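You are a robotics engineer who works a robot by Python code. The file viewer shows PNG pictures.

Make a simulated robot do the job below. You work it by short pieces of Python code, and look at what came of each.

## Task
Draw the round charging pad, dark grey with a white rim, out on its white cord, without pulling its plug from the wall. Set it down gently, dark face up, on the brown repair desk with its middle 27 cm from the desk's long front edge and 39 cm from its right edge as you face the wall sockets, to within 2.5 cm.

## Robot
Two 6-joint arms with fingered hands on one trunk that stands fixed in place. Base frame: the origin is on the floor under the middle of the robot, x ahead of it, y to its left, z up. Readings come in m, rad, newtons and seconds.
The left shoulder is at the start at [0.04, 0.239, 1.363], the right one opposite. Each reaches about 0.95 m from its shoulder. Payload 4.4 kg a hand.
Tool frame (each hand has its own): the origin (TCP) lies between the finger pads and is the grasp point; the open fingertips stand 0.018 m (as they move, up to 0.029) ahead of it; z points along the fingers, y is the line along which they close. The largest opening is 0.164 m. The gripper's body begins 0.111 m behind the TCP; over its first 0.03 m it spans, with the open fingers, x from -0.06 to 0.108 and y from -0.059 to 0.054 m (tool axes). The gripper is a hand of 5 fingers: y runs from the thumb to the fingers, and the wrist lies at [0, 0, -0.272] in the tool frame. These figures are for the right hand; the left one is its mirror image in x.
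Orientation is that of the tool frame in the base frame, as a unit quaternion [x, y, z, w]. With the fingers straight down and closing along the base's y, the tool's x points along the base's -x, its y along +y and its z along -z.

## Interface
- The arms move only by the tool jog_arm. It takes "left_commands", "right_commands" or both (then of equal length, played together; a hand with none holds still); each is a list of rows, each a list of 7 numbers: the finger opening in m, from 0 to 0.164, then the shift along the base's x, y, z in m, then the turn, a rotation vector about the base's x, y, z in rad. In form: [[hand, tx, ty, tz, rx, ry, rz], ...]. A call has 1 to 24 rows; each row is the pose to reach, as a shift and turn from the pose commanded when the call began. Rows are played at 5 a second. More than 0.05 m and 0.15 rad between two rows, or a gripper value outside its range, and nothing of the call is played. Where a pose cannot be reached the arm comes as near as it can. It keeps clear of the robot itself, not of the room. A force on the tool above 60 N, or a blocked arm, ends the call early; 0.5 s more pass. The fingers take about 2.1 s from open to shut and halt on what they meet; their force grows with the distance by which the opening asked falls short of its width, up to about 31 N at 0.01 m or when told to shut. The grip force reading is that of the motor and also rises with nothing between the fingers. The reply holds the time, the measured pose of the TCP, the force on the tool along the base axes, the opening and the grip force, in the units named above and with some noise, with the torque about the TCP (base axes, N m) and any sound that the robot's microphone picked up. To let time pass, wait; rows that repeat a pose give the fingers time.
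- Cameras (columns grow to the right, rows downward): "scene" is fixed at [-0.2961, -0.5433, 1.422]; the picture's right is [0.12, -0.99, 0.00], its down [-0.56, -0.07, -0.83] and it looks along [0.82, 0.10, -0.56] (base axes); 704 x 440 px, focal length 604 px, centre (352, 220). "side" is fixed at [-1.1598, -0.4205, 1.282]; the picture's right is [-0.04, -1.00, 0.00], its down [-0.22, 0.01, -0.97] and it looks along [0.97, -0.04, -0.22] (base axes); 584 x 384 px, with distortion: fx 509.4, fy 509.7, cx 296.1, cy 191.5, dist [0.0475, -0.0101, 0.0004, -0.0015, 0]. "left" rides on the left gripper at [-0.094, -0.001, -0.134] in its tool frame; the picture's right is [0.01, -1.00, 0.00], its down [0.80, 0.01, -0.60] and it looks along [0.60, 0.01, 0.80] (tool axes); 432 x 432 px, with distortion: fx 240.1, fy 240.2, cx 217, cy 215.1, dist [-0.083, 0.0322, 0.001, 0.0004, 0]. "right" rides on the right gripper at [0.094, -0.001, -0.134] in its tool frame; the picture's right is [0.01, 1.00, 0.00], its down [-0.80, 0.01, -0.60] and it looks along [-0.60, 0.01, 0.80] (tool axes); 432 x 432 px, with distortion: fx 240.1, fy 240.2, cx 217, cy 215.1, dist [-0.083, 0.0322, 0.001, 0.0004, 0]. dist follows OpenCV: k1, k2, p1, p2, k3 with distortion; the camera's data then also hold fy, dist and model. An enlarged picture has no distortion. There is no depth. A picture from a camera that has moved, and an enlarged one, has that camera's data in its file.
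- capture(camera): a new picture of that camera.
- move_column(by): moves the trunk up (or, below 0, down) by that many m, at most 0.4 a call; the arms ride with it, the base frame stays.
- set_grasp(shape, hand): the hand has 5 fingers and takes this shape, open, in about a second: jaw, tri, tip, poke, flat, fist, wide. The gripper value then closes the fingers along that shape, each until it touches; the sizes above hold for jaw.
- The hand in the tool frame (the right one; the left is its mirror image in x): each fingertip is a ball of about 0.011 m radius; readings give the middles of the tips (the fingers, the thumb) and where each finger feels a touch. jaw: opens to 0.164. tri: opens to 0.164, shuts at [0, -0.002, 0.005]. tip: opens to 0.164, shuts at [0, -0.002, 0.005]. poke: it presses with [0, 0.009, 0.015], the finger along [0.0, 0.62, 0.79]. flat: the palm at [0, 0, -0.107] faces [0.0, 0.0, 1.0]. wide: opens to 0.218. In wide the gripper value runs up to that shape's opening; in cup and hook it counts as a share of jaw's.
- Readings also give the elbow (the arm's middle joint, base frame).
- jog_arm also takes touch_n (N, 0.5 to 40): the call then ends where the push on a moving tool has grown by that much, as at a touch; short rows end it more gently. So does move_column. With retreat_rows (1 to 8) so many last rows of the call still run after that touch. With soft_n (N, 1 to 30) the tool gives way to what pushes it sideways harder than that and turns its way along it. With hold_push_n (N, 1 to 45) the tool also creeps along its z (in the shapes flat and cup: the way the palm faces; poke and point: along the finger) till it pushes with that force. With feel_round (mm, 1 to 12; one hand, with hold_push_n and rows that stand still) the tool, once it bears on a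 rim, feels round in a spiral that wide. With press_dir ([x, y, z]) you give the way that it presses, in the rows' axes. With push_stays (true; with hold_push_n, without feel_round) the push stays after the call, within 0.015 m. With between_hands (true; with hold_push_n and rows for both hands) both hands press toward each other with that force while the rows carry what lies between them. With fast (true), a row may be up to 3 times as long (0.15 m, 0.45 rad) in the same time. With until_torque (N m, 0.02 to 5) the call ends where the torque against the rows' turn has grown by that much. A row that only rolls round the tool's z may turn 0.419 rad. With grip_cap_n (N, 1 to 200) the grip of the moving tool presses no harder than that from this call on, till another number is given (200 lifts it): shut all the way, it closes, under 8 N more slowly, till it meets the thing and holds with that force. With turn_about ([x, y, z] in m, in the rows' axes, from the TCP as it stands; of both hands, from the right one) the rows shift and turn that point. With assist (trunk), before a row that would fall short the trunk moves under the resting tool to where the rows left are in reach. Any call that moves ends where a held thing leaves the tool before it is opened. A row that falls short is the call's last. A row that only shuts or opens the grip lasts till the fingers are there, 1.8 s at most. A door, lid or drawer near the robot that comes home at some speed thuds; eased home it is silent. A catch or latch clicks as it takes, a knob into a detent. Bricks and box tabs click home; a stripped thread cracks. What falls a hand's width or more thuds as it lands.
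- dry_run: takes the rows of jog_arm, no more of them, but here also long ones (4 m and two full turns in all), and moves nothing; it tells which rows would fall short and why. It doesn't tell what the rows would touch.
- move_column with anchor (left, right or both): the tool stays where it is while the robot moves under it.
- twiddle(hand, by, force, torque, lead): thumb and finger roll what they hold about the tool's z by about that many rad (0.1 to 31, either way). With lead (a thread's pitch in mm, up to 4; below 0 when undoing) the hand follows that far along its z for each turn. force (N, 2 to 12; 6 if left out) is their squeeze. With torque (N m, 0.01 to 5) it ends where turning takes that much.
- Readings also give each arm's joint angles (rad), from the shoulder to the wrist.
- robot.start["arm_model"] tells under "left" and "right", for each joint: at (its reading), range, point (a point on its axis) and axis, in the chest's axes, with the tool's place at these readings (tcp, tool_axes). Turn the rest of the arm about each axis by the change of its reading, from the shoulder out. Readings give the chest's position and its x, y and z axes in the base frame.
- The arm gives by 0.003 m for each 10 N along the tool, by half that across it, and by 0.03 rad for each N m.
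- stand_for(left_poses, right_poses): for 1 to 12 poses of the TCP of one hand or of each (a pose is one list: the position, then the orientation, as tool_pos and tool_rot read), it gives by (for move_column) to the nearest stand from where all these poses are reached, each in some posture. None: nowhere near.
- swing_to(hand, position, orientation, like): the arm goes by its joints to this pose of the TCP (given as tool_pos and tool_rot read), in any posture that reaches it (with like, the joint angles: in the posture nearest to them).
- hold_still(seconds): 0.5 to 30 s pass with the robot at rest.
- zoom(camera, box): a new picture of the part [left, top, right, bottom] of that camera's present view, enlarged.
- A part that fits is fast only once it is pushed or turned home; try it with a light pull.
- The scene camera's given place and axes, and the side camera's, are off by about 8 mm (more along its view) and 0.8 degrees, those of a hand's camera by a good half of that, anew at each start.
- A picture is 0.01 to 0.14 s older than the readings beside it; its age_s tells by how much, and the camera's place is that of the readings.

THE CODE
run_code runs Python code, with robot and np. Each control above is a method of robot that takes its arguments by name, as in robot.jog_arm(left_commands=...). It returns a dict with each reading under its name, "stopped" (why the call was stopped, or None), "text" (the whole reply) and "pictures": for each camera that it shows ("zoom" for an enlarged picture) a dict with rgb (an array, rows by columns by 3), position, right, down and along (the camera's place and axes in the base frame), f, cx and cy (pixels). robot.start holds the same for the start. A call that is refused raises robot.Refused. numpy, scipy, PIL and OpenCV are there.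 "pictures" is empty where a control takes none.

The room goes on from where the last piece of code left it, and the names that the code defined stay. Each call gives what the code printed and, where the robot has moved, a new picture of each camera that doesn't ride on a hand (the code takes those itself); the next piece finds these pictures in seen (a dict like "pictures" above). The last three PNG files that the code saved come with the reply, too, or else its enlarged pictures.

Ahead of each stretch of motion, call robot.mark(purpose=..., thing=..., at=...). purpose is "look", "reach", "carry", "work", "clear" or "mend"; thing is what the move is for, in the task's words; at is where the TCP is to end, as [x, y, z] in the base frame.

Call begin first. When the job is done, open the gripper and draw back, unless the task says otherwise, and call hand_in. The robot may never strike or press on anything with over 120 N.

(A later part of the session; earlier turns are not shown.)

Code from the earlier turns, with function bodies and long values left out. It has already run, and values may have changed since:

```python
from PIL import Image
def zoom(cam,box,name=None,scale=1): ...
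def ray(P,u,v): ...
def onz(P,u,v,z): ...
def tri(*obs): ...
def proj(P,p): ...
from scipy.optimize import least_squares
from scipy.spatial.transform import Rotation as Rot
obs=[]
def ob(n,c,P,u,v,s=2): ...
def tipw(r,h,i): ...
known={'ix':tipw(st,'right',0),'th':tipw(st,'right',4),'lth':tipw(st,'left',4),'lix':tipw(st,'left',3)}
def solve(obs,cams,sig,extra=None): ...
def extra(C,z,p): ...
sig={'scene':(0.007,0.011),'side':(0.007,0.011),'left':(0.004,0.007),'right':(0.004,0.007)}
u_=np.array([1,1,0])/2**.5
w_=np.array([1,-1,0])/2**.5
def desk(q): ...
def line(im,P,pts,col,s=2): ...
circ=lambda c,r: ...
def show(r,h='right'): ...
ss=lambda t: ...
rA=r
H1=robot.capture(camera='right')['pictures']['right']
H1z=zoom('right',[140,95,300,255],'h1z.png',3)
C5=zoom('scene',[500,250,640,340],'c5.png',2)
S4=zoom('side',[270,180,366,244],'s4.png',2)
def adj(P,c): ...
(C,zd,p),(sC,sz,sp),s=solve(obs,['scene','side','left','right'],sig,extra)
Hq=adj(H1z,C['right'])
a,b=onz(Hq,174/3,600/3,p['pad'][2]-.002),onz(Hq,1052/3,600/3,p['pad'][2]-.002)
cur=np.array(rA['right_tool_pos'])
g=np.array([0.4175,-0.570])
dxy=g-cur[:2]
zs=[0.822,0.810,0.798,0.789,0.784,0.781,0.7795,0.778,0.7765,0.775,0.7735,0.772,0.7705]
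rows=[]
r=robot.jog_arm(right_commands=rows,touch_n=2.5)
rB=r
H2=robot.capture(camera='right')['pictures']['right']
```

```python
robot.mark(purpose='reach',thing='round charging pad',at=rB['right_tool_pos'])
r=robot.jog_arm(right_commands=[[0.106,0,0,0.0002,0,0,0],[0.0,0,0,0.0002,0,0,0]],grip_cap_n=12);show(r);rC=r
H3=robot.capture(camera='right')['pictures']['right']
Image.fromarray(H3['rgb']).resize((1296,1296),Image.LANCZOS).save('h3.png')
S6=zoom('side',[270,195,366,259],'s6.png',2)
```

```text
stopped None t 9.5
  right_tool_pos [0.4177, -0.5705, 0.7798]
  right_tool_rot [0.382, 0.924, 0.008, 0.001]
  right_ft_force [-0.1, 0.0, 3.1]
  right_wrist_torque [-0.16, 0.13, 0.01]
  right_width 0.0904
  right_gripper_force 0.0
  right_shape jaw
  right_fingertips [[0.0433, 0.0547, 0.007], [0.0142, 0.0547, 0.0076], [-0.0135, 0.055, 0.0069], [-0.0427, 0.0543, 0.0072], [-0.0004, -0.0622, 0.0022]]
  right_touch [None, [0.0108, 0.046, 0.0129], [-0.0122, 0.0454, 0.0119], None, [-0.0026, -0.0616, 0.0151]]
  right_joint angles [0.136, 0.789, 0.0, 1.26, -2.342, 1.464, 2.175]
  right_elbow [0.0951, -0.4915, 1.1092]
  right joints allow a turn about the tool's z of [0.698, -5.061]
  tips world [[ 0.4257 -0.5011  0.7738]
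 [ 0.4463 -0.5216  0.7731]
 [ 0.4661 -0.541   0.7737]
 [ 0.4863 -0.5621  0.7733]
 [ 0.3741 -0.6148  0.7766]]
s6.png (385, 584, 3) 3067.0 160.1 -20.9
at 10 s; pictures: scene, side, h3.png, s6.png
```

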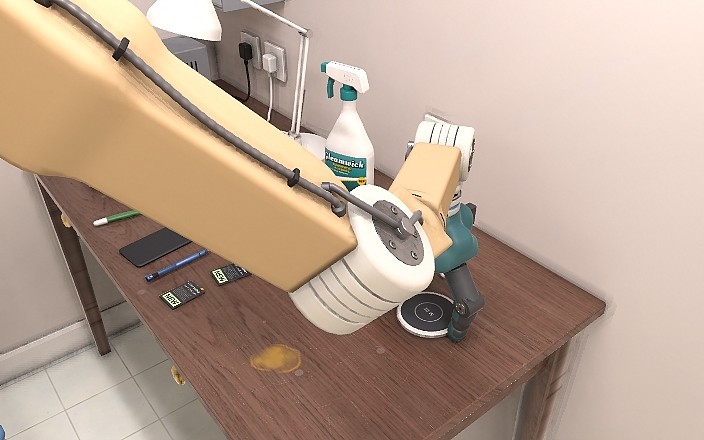

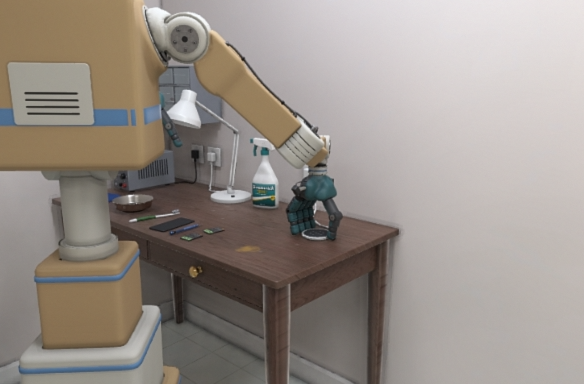

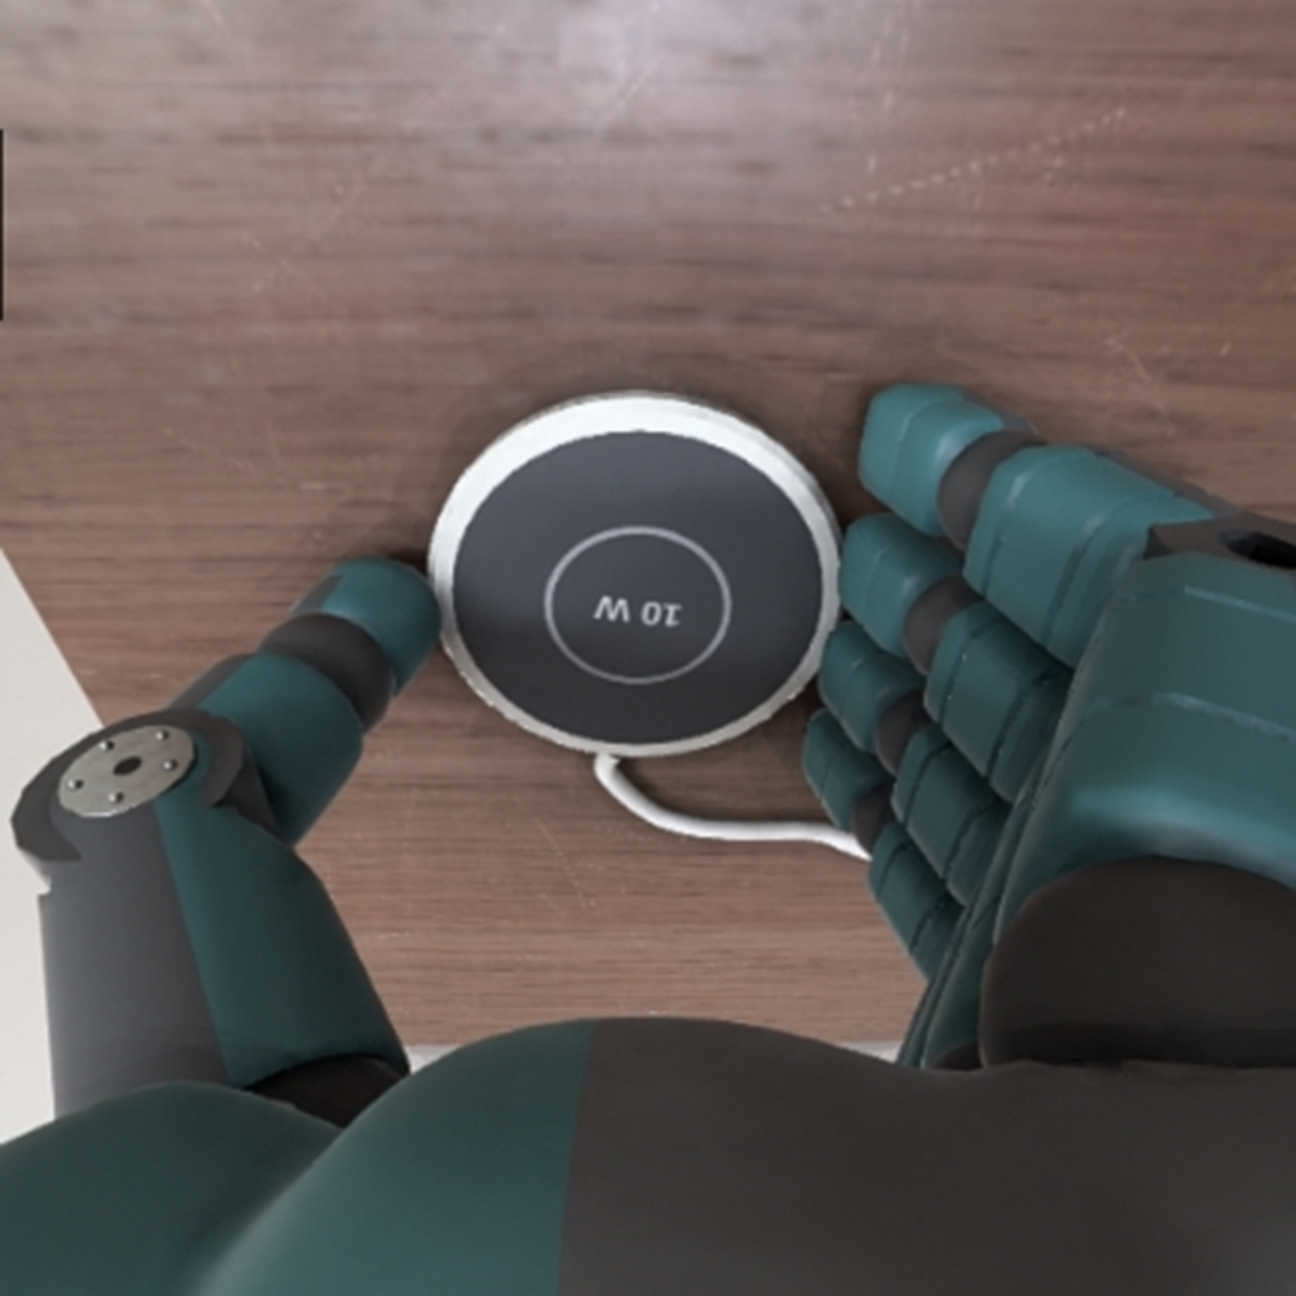

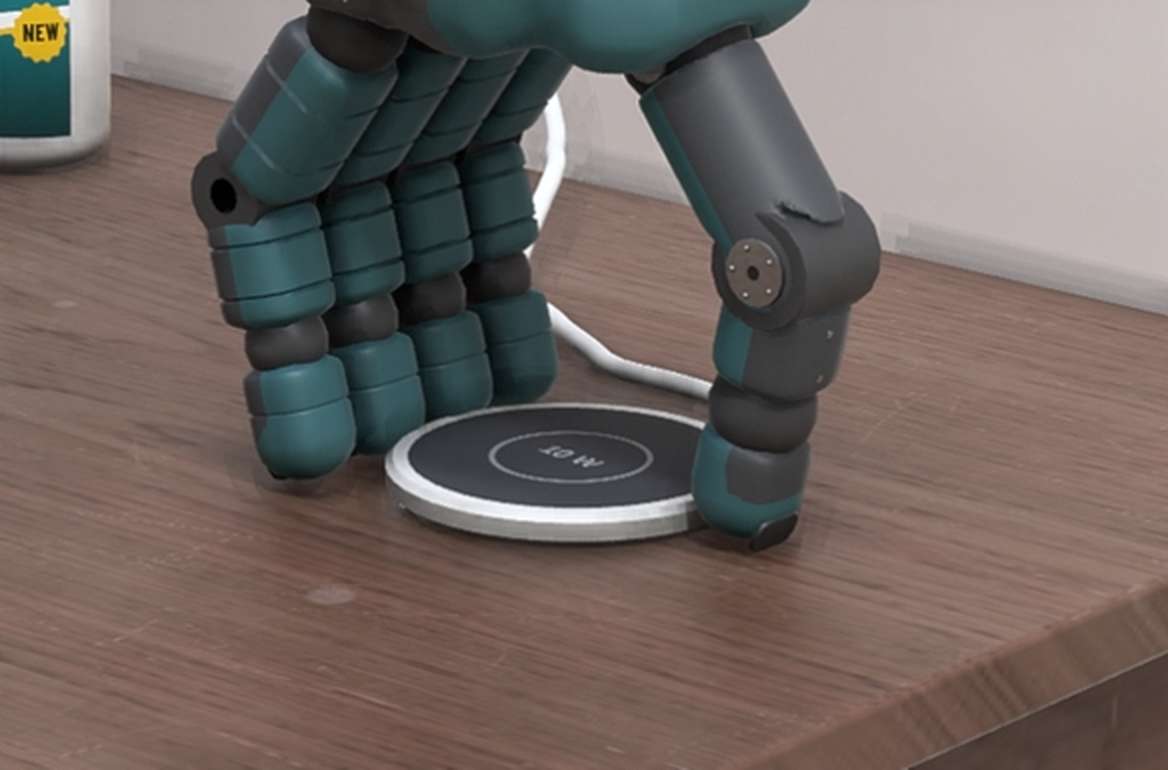

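```python
print(rC['text'])
r=robot.capture(camera='right');print(r.keys());print(r['text'])
Z=zoom('scene',[385,280,490,350],'z.png',2)
```

```text
time_s: 9.5
left_tool_pos: [0.6222, -0.0129, 1.0392]
left_tool_rot: [0.0, 1.0, 0.002, -0.001]
left_ft_force: [0.1, 0.6, 0.6]
left_wrist_torque: [-0.01, 0.01, -0.01]
left_width: 0.1636
left_gripper_force: 0.1
left_shape: jaw
left_fingertips: [[-0.0434, 0.0927, 0.0059], [-0.0138, 0.0942, 0.0054], [0.0152, 0.0935, 0.0059], [0.0428, 0.0934, 0.0057], [-0.0003, -0.0968, 0.0029]]
left_joint angles: [1.103, -0.162, 0.0, 0.99, 0.077, -2.007, 2.016]
left_elbow: [0.3344, 0.1219, 1.203]
right_tool_pos: [0.4177, -0.5705, 0.7798]
right_tool_rot: [0.382, 0.924, 0.008, 0.001]
right_ft_force: [-0.1, 0.0, 3.1]
right_wrist_torque: [-0.16, 0.13, 0.01]
right_width: 0.0904
right_gripper_force: 0.0
right_shape: jaw
right_fingertips: [[0.0433, 0.0547, 0.007], [0.0142, 0.0547, 0.0076], [-0.0135, 0.055, 0.0069], [-0.0427, 0.0543, 0.0072], [-0.0004, -0.0622, 0.0022]]
right_touch: [-, [0.0108, 0.046, 0.0129], [-0.0122, 0.0454, 0.0119], -, [-0.0026, -0.0616, 0.0151]]
right_joint angles: [0.136, 0.789, 0.0, 1.26, -2.342, 1.464, 2.175]
right_elbow: [0.0951, -0.4915, 1.1092]
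right joints allow a turn about the tool's z of: [0.698, -5.061]
trunk travel left (down, up): [-0.604, 0.138]
chest position: [0.0108, -0.0055, 1.3511]
chest axes: [[0.9999, 0.0001, -0.0102], [0.0, 1.0, 0.0036], [0.0102, -0.0036, 0.9999]]
dict_keys(['stopped', 'text', 'taken', 'pictures'])
taken
z.png (440, 704, 3) 3799.4 -185.4 -377.1
at 10 s; pictures: z.png
```

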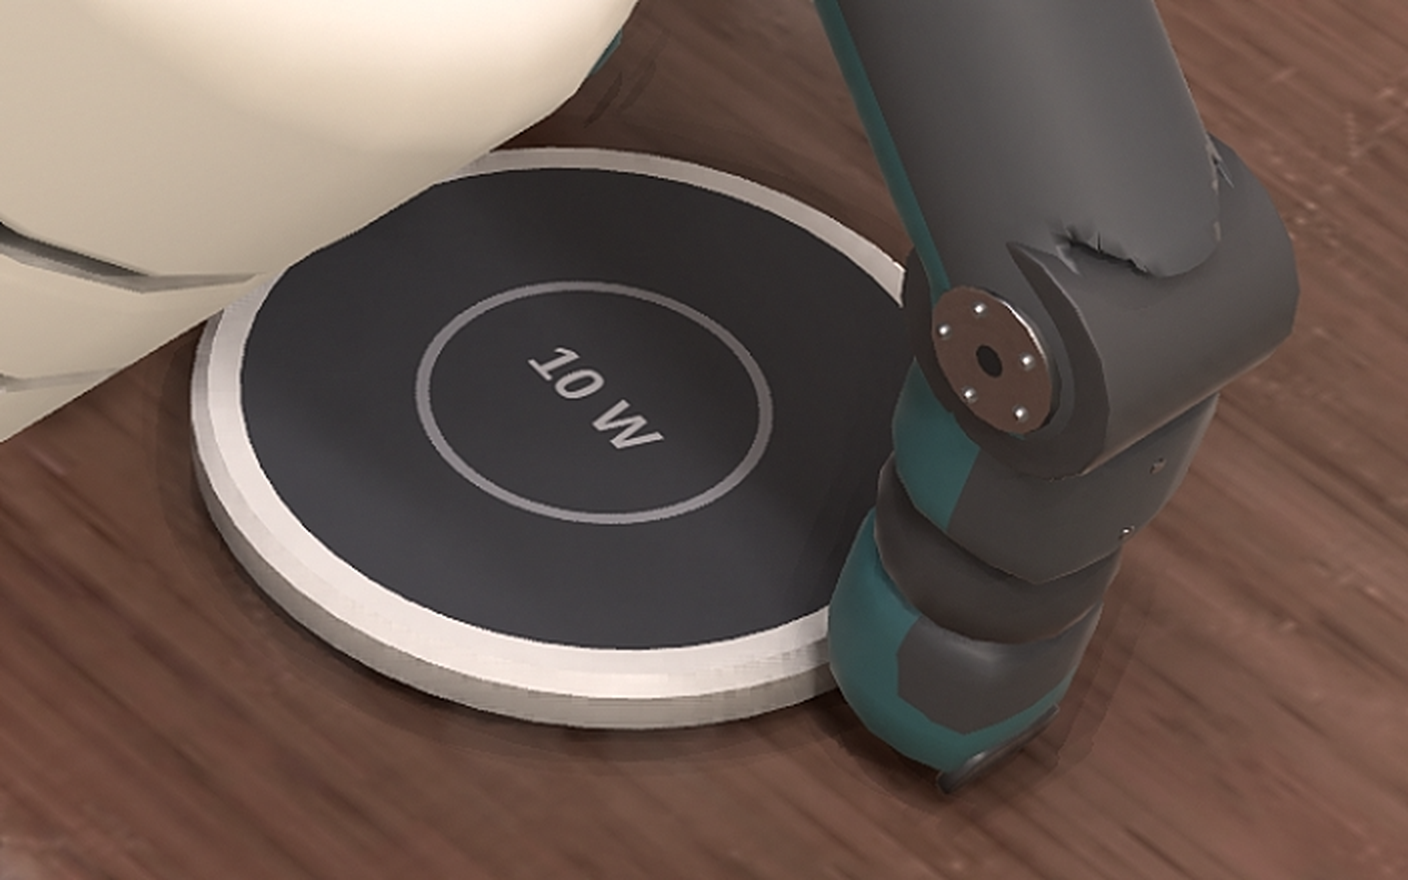

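```python
r=robot.hold_still(seconds=0.6);show(r);rD=r
```

```text
stopped None t 10.1
  right_tool_pos [0.4177, -0.5705, 0.7798]
  right_tool_rot [0.382, 0.924, 0.008, 0.001]
  right_ft_force [0.1, -0.7, 3.4]
  right_mean force [0.25, -0.16, 3.57]
  right_wrist_torque [-0.18, 0.15, 0.03]
  right_width 0.0905
  right_gripper_force 4.9
  right_shape jaw
  right_fingertips [[0.0433, 0.0547, 0.007], [0.0142, 0.0547, 0.0076], [-0.0135, 0.055, 0.0069], [-0.0427, 0.0543, 0.0072], [-0.0004, -0.0622, 0.0022]]
  right_touch [None, [0.0113, 0.0461, 0.0118], [-0.0123, 0.0452, 0.0124], None, [-0.0019, -0.0627, 0.0153]]
  right_joint angles [0.136, 0.789, 0.0, 1.26, -2.342, 1.464, 2.175]
  right_elbow [0.0968, -0.494, 1.109]
  tips world [[ 0.4257 -0.5011  0.7738]
 [ 0.4463 -0.5216  0.7731]
 [ 0.4661 -0.541   0.7737]
 [ 0.4863 -0.5621  0.7733]
 [ 0.3741 -0.6148  0.7766]]
at 10 s; pictures: scene, side
```

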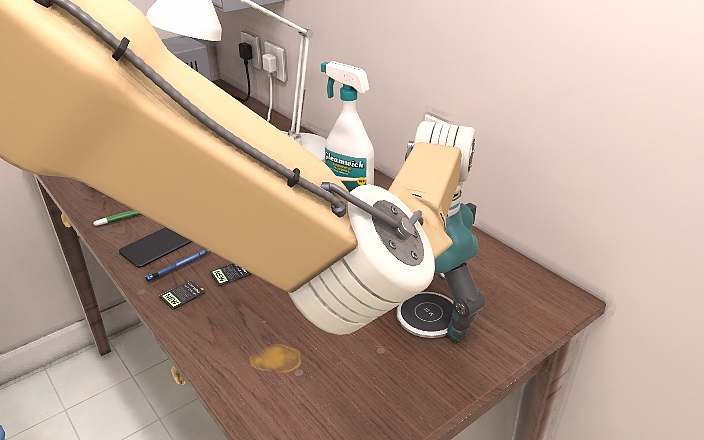

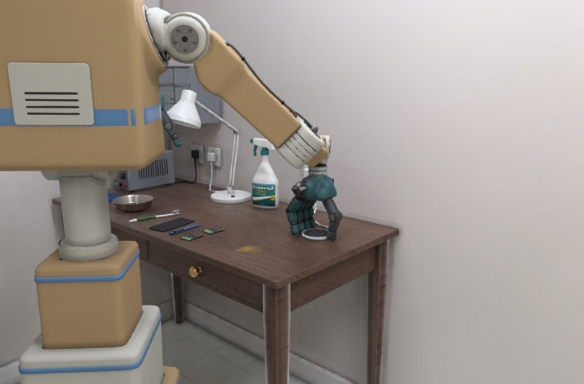

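```python
robot.mark(purpose='carry',thing='round charging pad',at=[0.4177,-0.5705,0.791])
r=robot.jog_arm(right_commands=[[0,0,0,z,0,0,0] for z in (0.001,0.003,0.006,0.010,0.013)]);show(r);rE=r
H4=robot.capture(camera='right')['pictures']['right']
Image.fromarray(H4['rgb']).resize((1296,1296),Image.LANCZOS).save('h4.png')
S7=zoom('side',[270,195,366,259],'s7.png',2)
```

```text
stopped stopped in row 5 (right hand): the held thing left the tool; the commanded pose is now the measured one t 11.6
  right_tool_pos [0.417, -0.5697, 0.7881]
  right_tool_rot [0.383, 0.924, 0.01, 0.002]
  right_ft_force [-0.8, -0.3, 0.5]
  right_wrist_torque [-0.01, -0.02, -0.01]
  right_width 0.0699
  right_gripper_force 0.0
  right_shape jaw
  right_fingertips [[0.0429, 0.0452, 0.0064], [0.0141, 0.0446, 0.0064], [-0.0137, 0.0446, 0.0066], [-0.0428, 0.0447, 0.0075], [0.0001, -0.0509, 0.0035]]
  right_touch [None, None, None, None, [0.0004, -0.0481, 0.0162]]
  right_joint angles [0.127, 0.803, 0.0, 1.288, -2.327, 1.478, 2.189]
  right_elbow [0.0934, -0.4963, 1.1122]
  right joints allow a turn about the tool's z of [0.698, -5.061]
  tips world [[ 0.4187 -0.5073  0.7828]
 [ 0.4387 -0.5281  0.7826]
 [ 0.4583 -0.5478  0.7823]
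 [ 0.479  -0.5683  0.7813]
 [ 0.381  -0.6055  0.7836]]
s7.png (385, 584, 3) 3067.0 160.1 -20.9
at 12 s; pictures: scene, side, h4.png, s7.png
```

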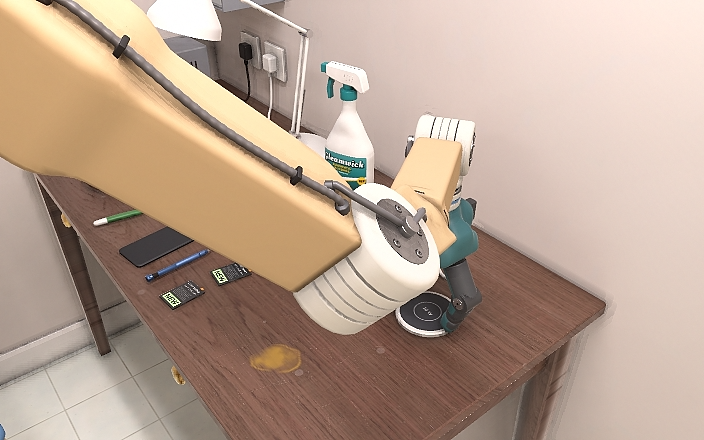

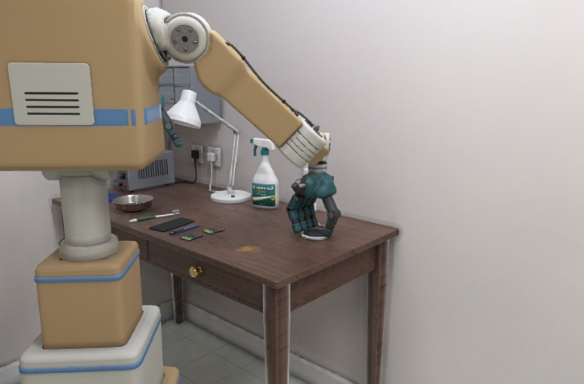

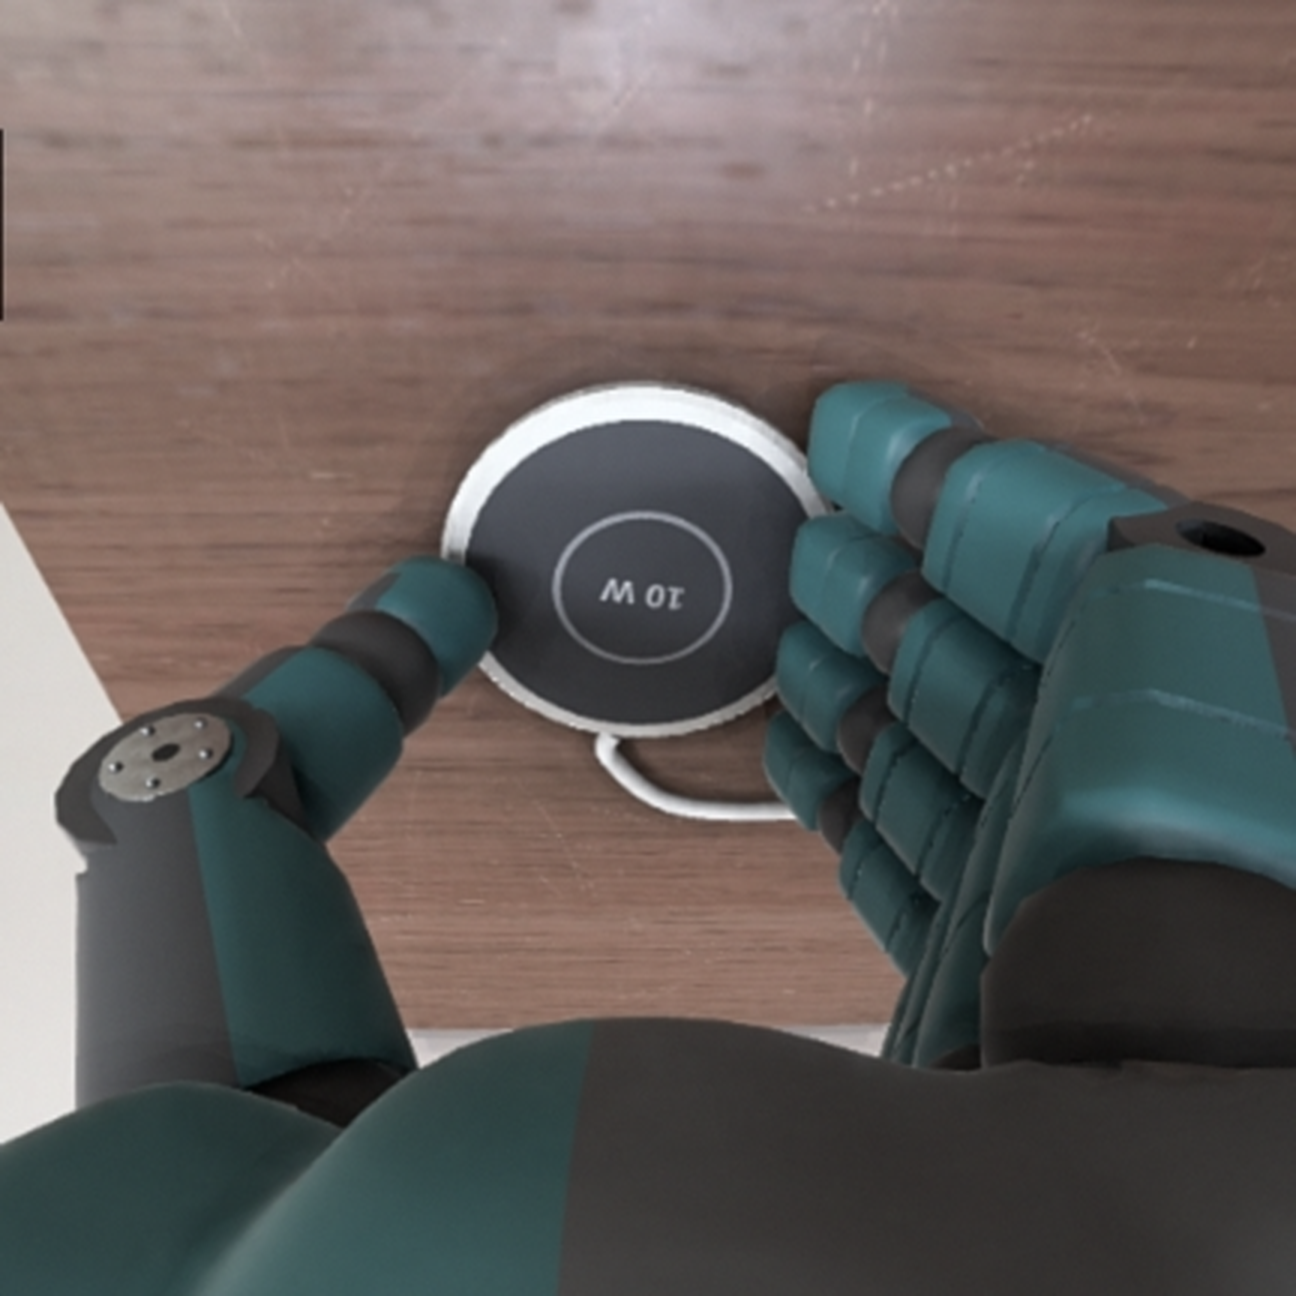

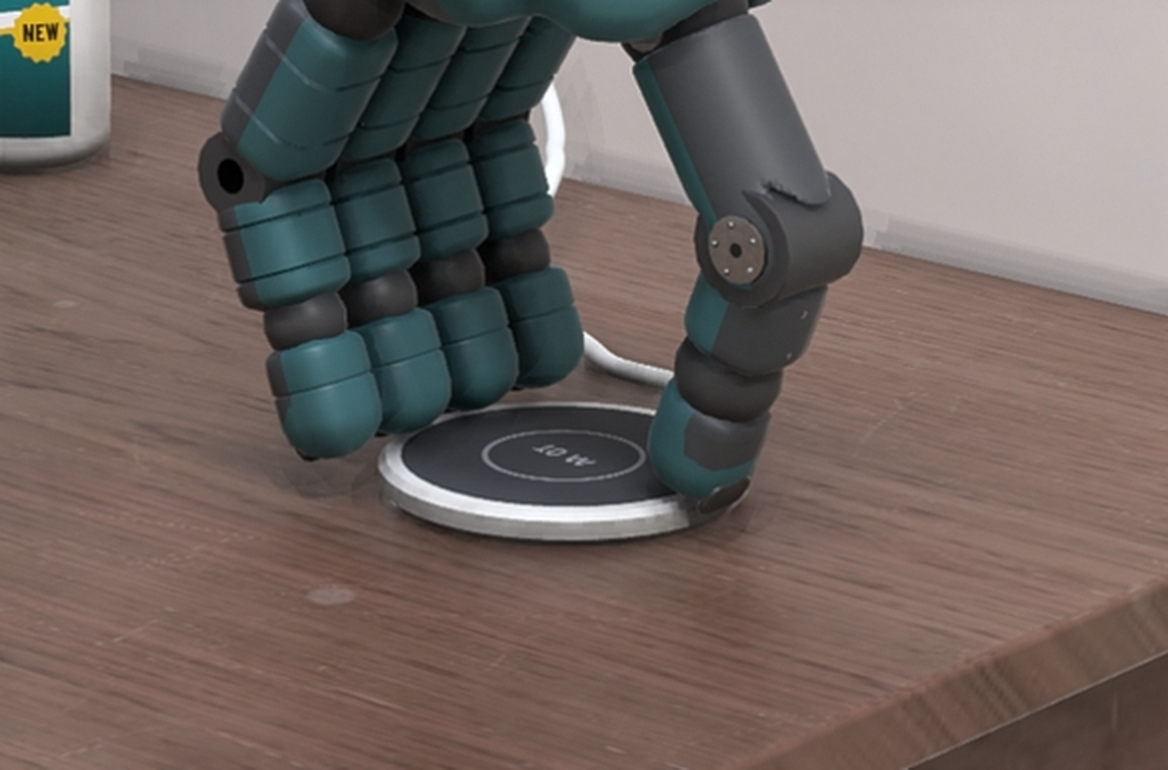

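```python
def padfit(P,zt,guess):
    # centre of the dark face from its outline, put on the plane z=zt
    Q=adj(P,C['right']);img=P['rgb'].astype(float).mean(2);pts=[]
    from scipy.ndimage import map_coordinates
    for th in np.linspace(0,2*np.pi,72,endpoint=False):
        rr=np.linspace(0.016,0.027,45);q=np.array([proj(Q,[guess[0]+a*np.cos(th),guess[1]+a*np.sin(th),zt]) for a in rr])
        v=map_coordinates(img,[q[:,1]-.5,q[:,0]-.5],order=1);k=v.argmax()
        pts.append([guess[0]+rr[k]*np.cos(th),guess[1]+rr[k]*np.sin(th)])
    pts=np.array(pts);s=least_squares(lambda x:np.linalg.norm(pts-x[:2],axis=1)-x[2],[*guess[:2],.021],loss='cauchy',f_scale=.0004)
    return s.x
gs=onz(adj(H4,C['right']),643/3,592/3,0.7705);pc=padfit(H4,0.7705,gs);print(gs,pc)
print('earlier',padfit(H2,0.7705,onz(adj(H2,C['right']),652/3,609/3,0.7705)),padfit(H3,0.7705,onz(adj(H3,C['right']),638/3,609/3,0.7705)))
cur=np.array(rE['right_tool_pos'])
tgt=np.array([*(pc[:2]+0.0015*u_[:2]),0.7782]);d=tgt-cur;print(d)
rv=-0.017*w_
rows=[[0.086,0,0,0.001,0,0,0],[0.102,*(d[:2]*.3),0.0015,*(rv*.3)],[0.114,*(d[:2]*.7),0.001,*(rv*.7)],[0.114,*d[:2],-0.002,*rv],[0.114,*d[:2],-0.006,*rv],[0.112,*d[:2],d[2]+0.001,*rv],[0.104,*d,*rv],[0.094,*d,*rv],[0.085,*d,*rv]]
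robot.mark(purpose='mend',thing='round charging pad',at=tgt.tolist())
r=robot.jog_arm(right_commands=rows,grip_cap_n=200);show(r);rF=r
H5=robot.capture(camera='right')['pictures']['right']
Image.fromarray(H5['rgb']).resize((1296,1296),Image.LANCZOS).save('h5.png')
S8=zoom('side',[285,212,345,252],'s8.png',2)
```

```text
[ 0.4179 -0.5693  0.7705] [ 0.4181 -0.5697  0.0208]
earlier [ 0.4155 -0.5686  0.0208] [ 0.4143 -0.5717  0.0206]
[ 0.0022  0.0011 -0.0099]
stopped None t 15.4
  right_tool_pos [0.4204, -0.5693, 0.7794]
  right_tool_rot [0.382, 0.924, 0.002, -0.002]
  right_ft_force [-0.5, 0.7, 1.7]
  right_mean force [0.53, 0.13, 2.04]
  right_wrist_torque [0.01, -0.03, 0.04]
  right_width 0.0899
  right_gripper_force 4.7
  right_shape jaw
  right_fingertips [[0.0432, 0.0567, 0.0073], [0.0147, 0.0563, 0.0078], [-0.0148, 0.056, 0.007], [-0.0424, 0.0566, 0.0068], [0.0002, -0.0597, 0.0023]]
  right_touch [None, [0.0112, 0.0469, 0.0104], [-0.0119, 0.0484, 0.0114], [-0.0469, 0.0605, 0.0185], [-0.0012, -0.0512, 0.0121]]
  right_joint angles [0.15, 0.777, 0.0, 1.253, -2.367, 1.478, 2.176]
  right_elbow [0.1007, -0.4873, 1.1075]
  right joints allow a turn about the tool's z of [0.698, -5.061]
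  tips world [[ 0.4298 -0.4986  0.7724]
 [ 0.4497 -0.519   0.7718]
 [ 0.4704 -0.5401  0.7724]
 [ 0.4904 -0.5591  0.7725]
 [ 0.3781 -0.6114  0.777 ]]
s8.png (385, 584, 3) 4912.3 109.5 -197.7
at 15 s; pictures: scene, side, h5.png, s8.png
```

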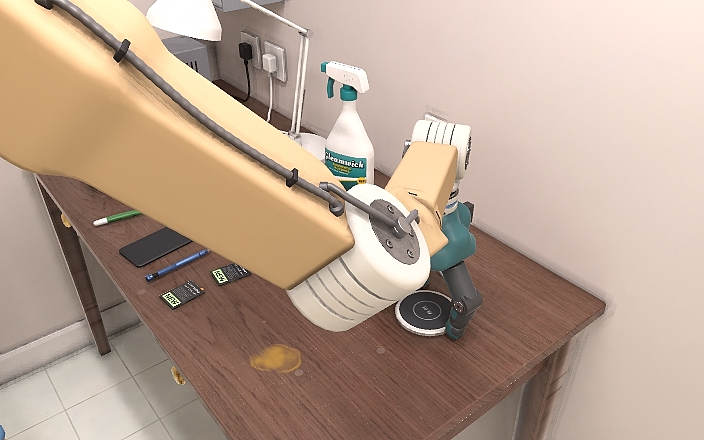

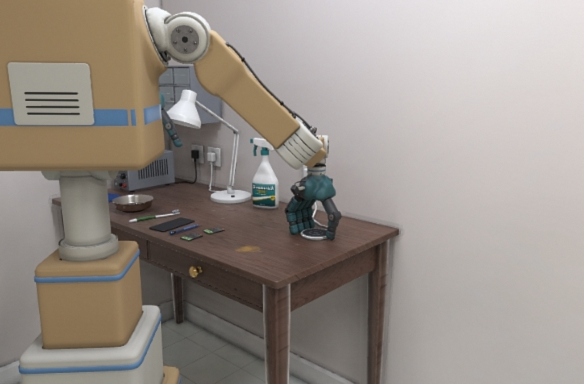

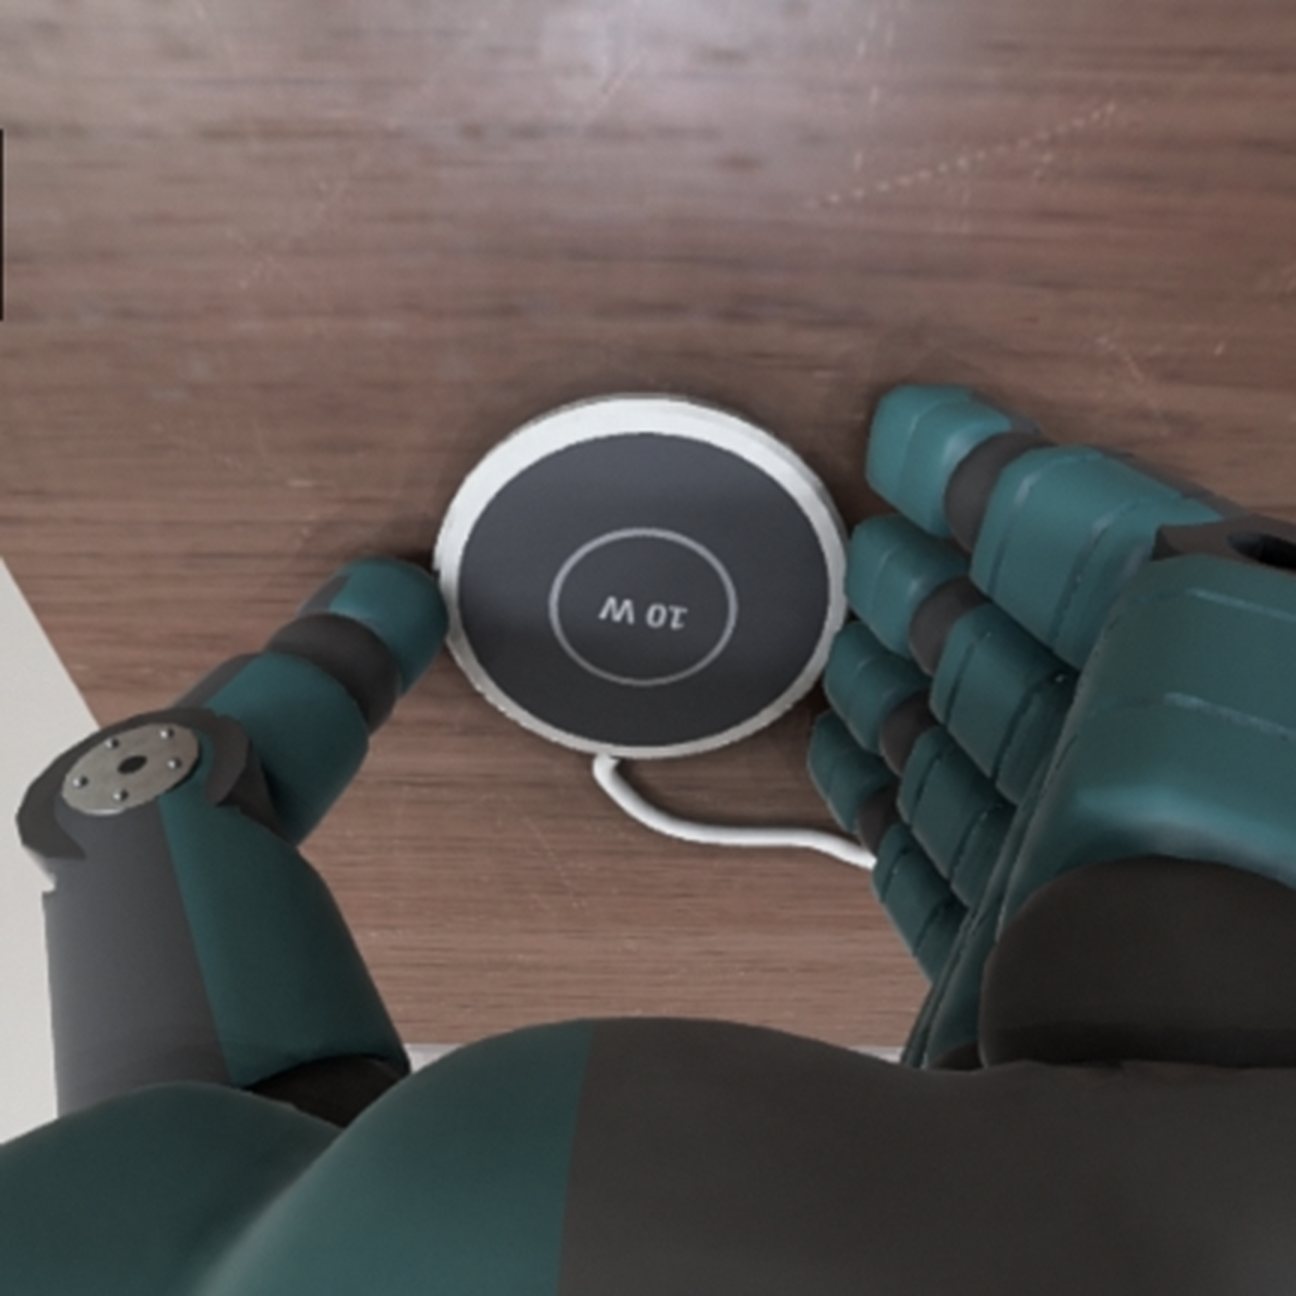

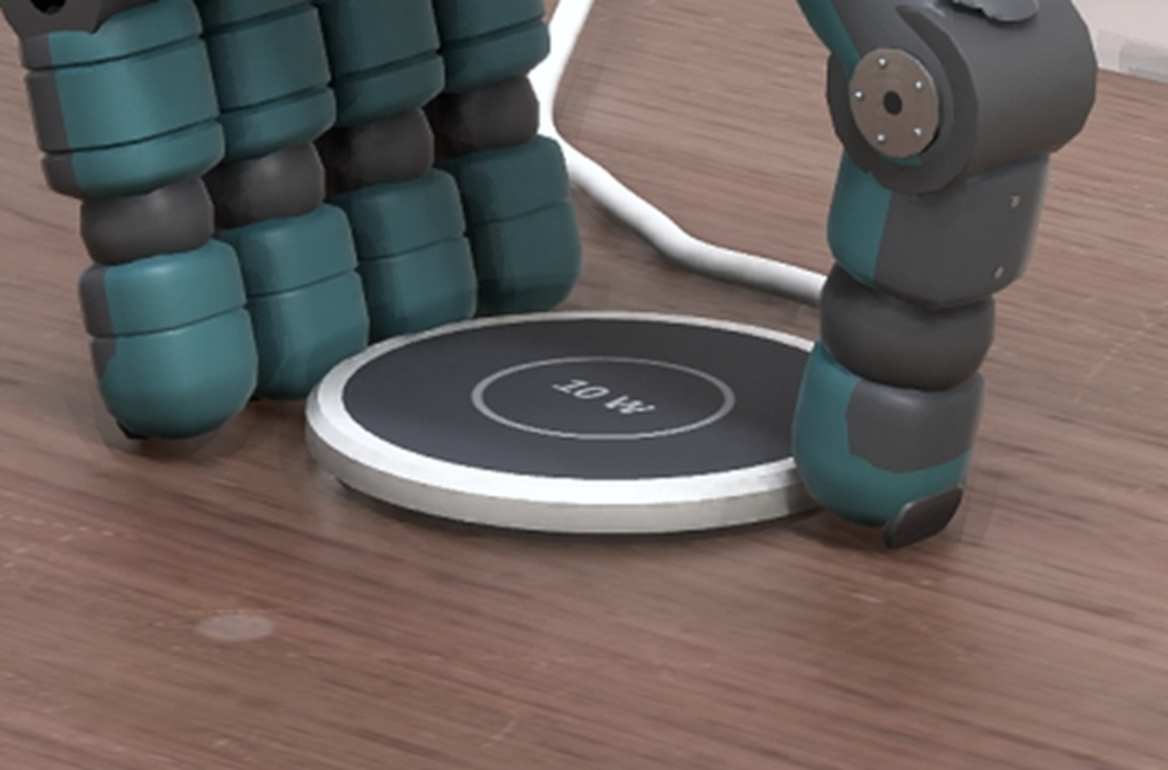

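```python
rv=0.022*w_
rows=[[0.094,0,0,-0.001,*(rv*.55)],[0.094,0,0,-0.002,*rv],[0.088,0,0,-0.002,*rv],[0.082,0,0,-0.002,*rv],[0.082,0,0,-0.002,*rv]]
robot.mark(purpose='mend',thing='round charging pad',at=[0.4204,-0.5693,0.778])
r=robot.jog_arm(right_commands=rows);show(r);rG=r
H6=robot.capture(camera='right')['pictures']['right']
Image.fromarray(H6['rgb']).resize((1296,1296),Image.LANCZOS).save('h6.png')
S9=zoom('side',[285,212,345,252],'s9.png',2)
```

```text
stopped None t 16.5
  right_tool_pos [0.4201, -0.57, 0.7801]
  right_tool_rot [0.382, 0.924, 0.005, 0.001]
  right_ft_force [-0.5, 0.8, 8.5]
  right_mean force [0.06, 0.21, 7.53]
  right_wrist_torque [-0.33, 0.34, -0.05]
  right_width 0.0886
  right_gripper_force 5.8
  right_shape jaw
  right_fingertips [[0.0432, 0.0567, 0.0073], [0.0147, 0.0563, 0.0078], [-0.0148, 0.056, 0.007], [-0.0424, 0.0566, 0.0068], [0.0002, -0.0597, 0.0023]]
  right_touch [None, [0.0124, 0.0465, 0.011], [-0.0112, 0.0482, 0.0107], None, [-0.002, -0.0602, 0.0159]]
  right_joint angles [0.147, 0.78, 0.0, 1.25, -2.356, 1.468, 2.173]
  right_elbow [0.0949, -0.487, 1.1088]
  right joints allow a turn about the tool's z of [0.873, -5.061]
  tips world [[ 0.4296 -0.4993  0.7735]
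 [ 0.4495 -0.5197  0.7729]
 [ 0.4702 -0.5407  0.7736]
 [ 0.4901 -0.5598  0.7738]
 [ 0.3778 -0.6121  0.7772]]
s9.png (385, 584, 3) 4912.3 109.5 -197.7
at 17 s; pictures: scene, side, h6.png, s9.png
```

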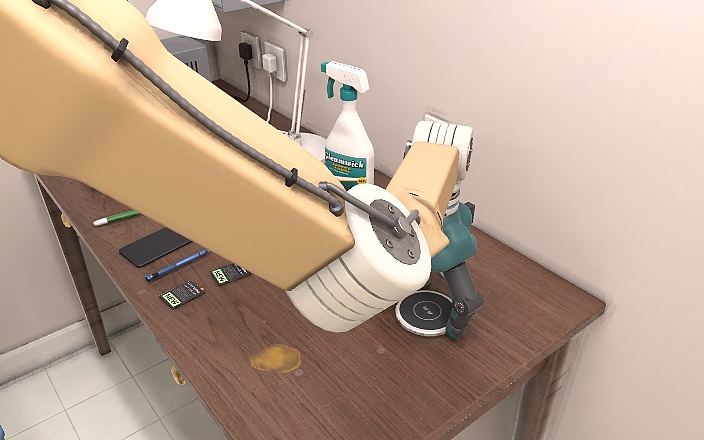

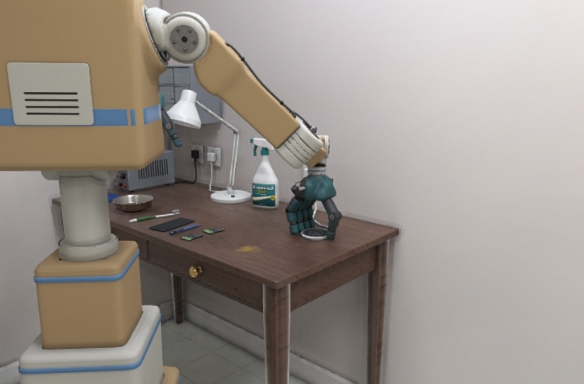

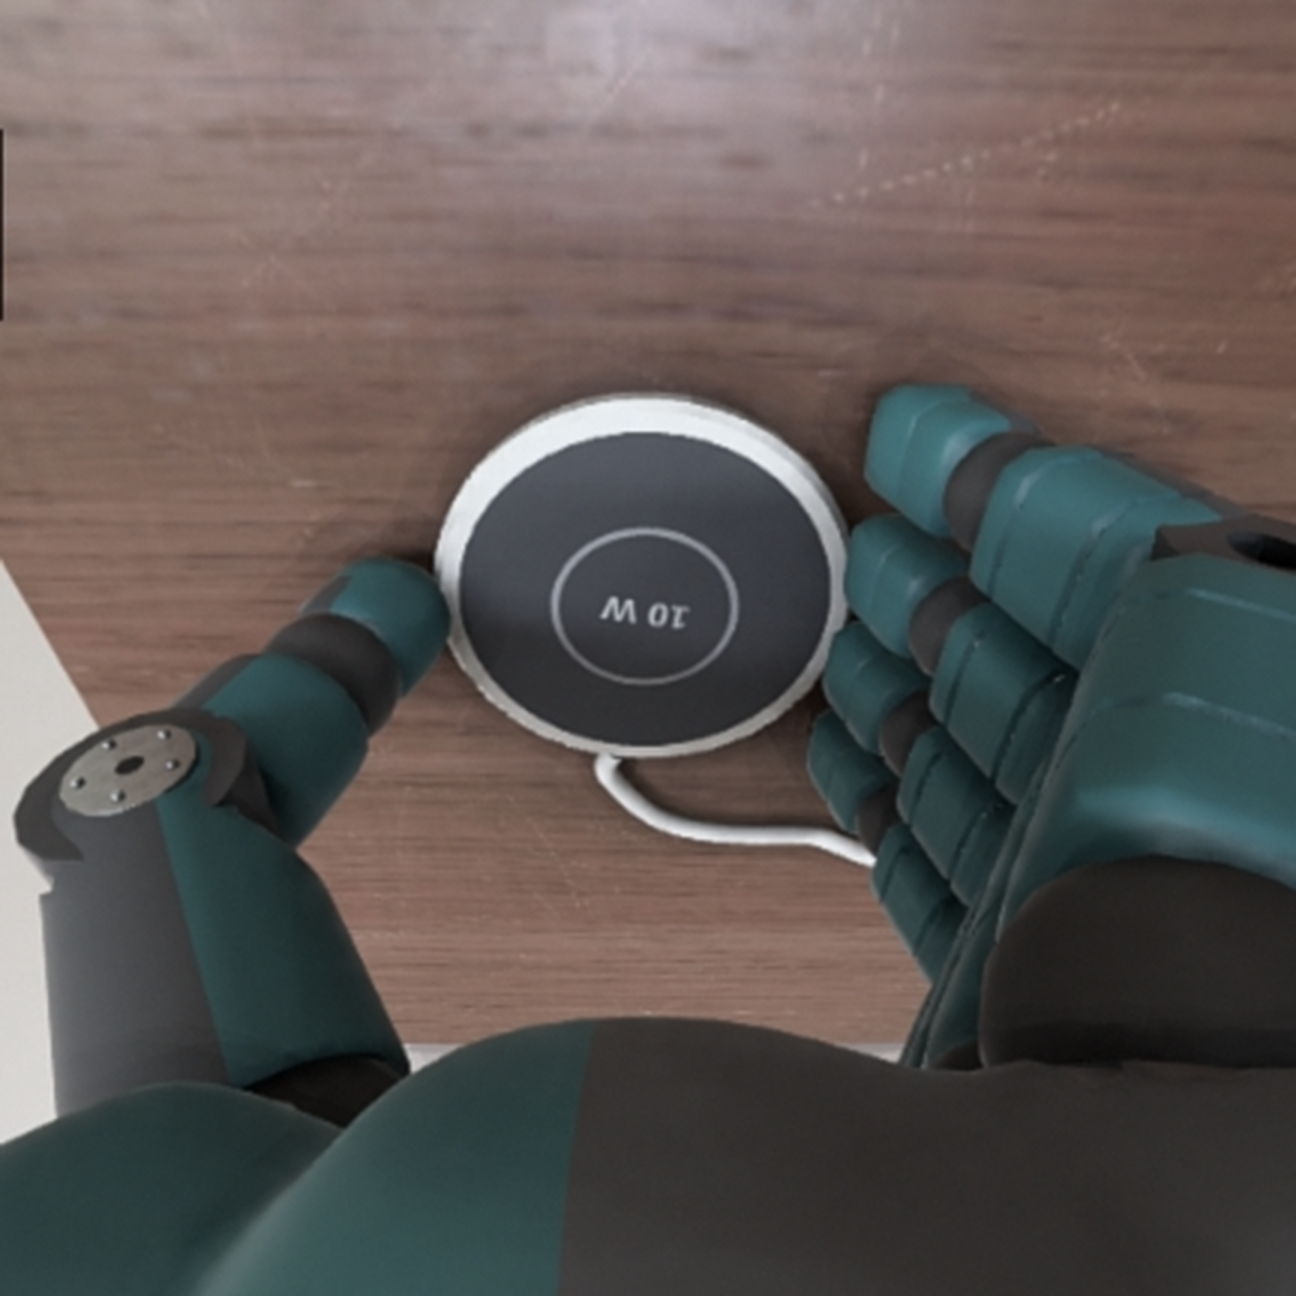

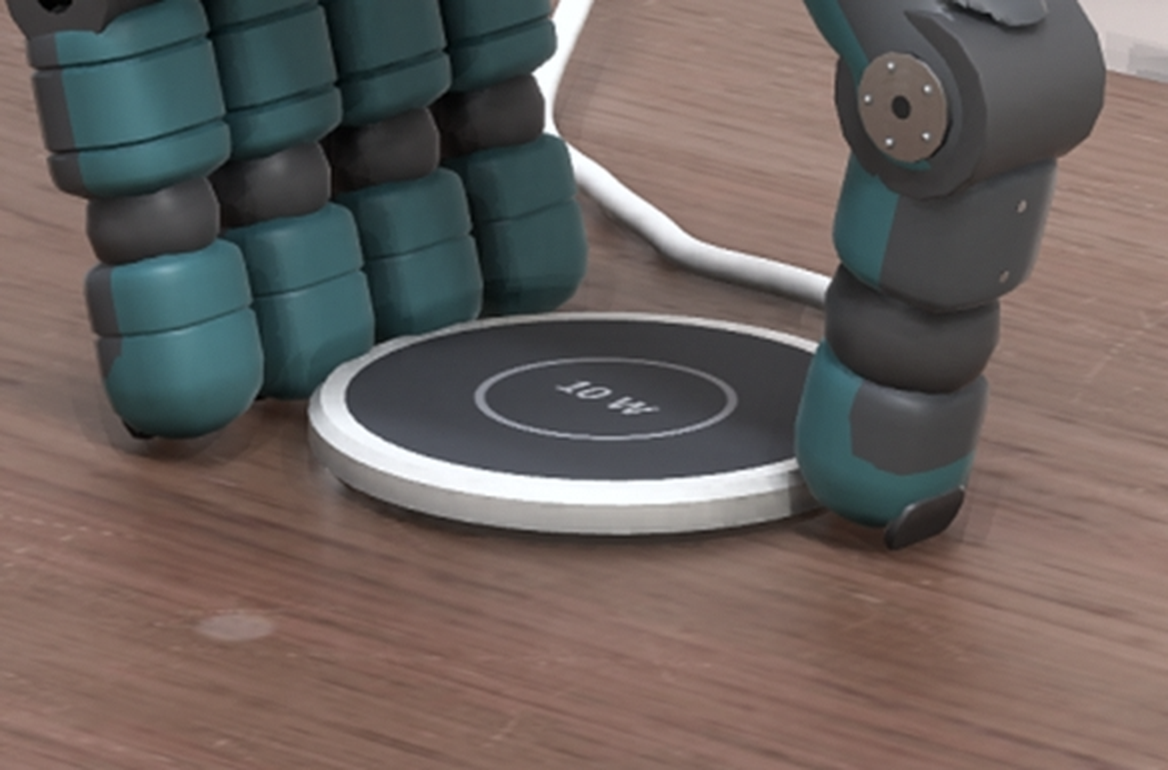

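```python
rv=-0.022*w_
rows=[[0.082,0,0,0.004*k,*(rv*k)] for k in (.15,.3,.5,.7,.85,1,1)]
robot.mark(purpose='carry',thing='round charging pad',at=[0.4204,-0.5693,0.7805])
r=robot.jog_arm(right_commands=rows);show(r);rH=r
S10=zoom('side',[285,212,345,252],'s10.png',2)
```

```text
stopped None t 18.1
  right_tool_pos [0.4183, -0.5683, 0.7802]
  right_tool_rot [0.382, 0.924, 0.002, -0.002]
  right_ft_force [0.5, -1.4, 1.6]
  right_wrist_torque [-0.07, 0.02, -0.01]
  right_width 0.0886
  right_gripper_force 4.5
  right_shape jaw
  right_fingertips [[0.0432, 0.0567, 0.0073], [0.0147, 0.0563, 0.0078], [-0.0148, 0.056, 0.007], [-0.0424, 0.0566, 0.0068], [0.0007, -0.0582, 0.003]]
  right_touch [None, [0.0117, 0.0483, 0.0127], [-0.0122, 0.048, 0.0127], None, [0.0008, -0.05, 0.0119]]
  right_joint angles [0.145, 0.78, 0.0, 1.262, -2.36, 1.48, 2.18]
  right_elbow [0.0949, -0.487, 1.1088]
  right joints allow a turn about the tool's z of [0.698, -5.061]
  tips world [[ 0.4277 -0.4976  0.7732]
 [ 0.4476 -0.518   0.7726]
 [ 0.4683 -0.5391  0.7732]
 [ 0.4883 -0.5581  0.7733]
 [ 0.3767 -0.609   0.7771]]
s10.png (385, 584, 3) 4912.3 109.5 -197.7
at 18 s; pictures: scene, side, s10.png
```

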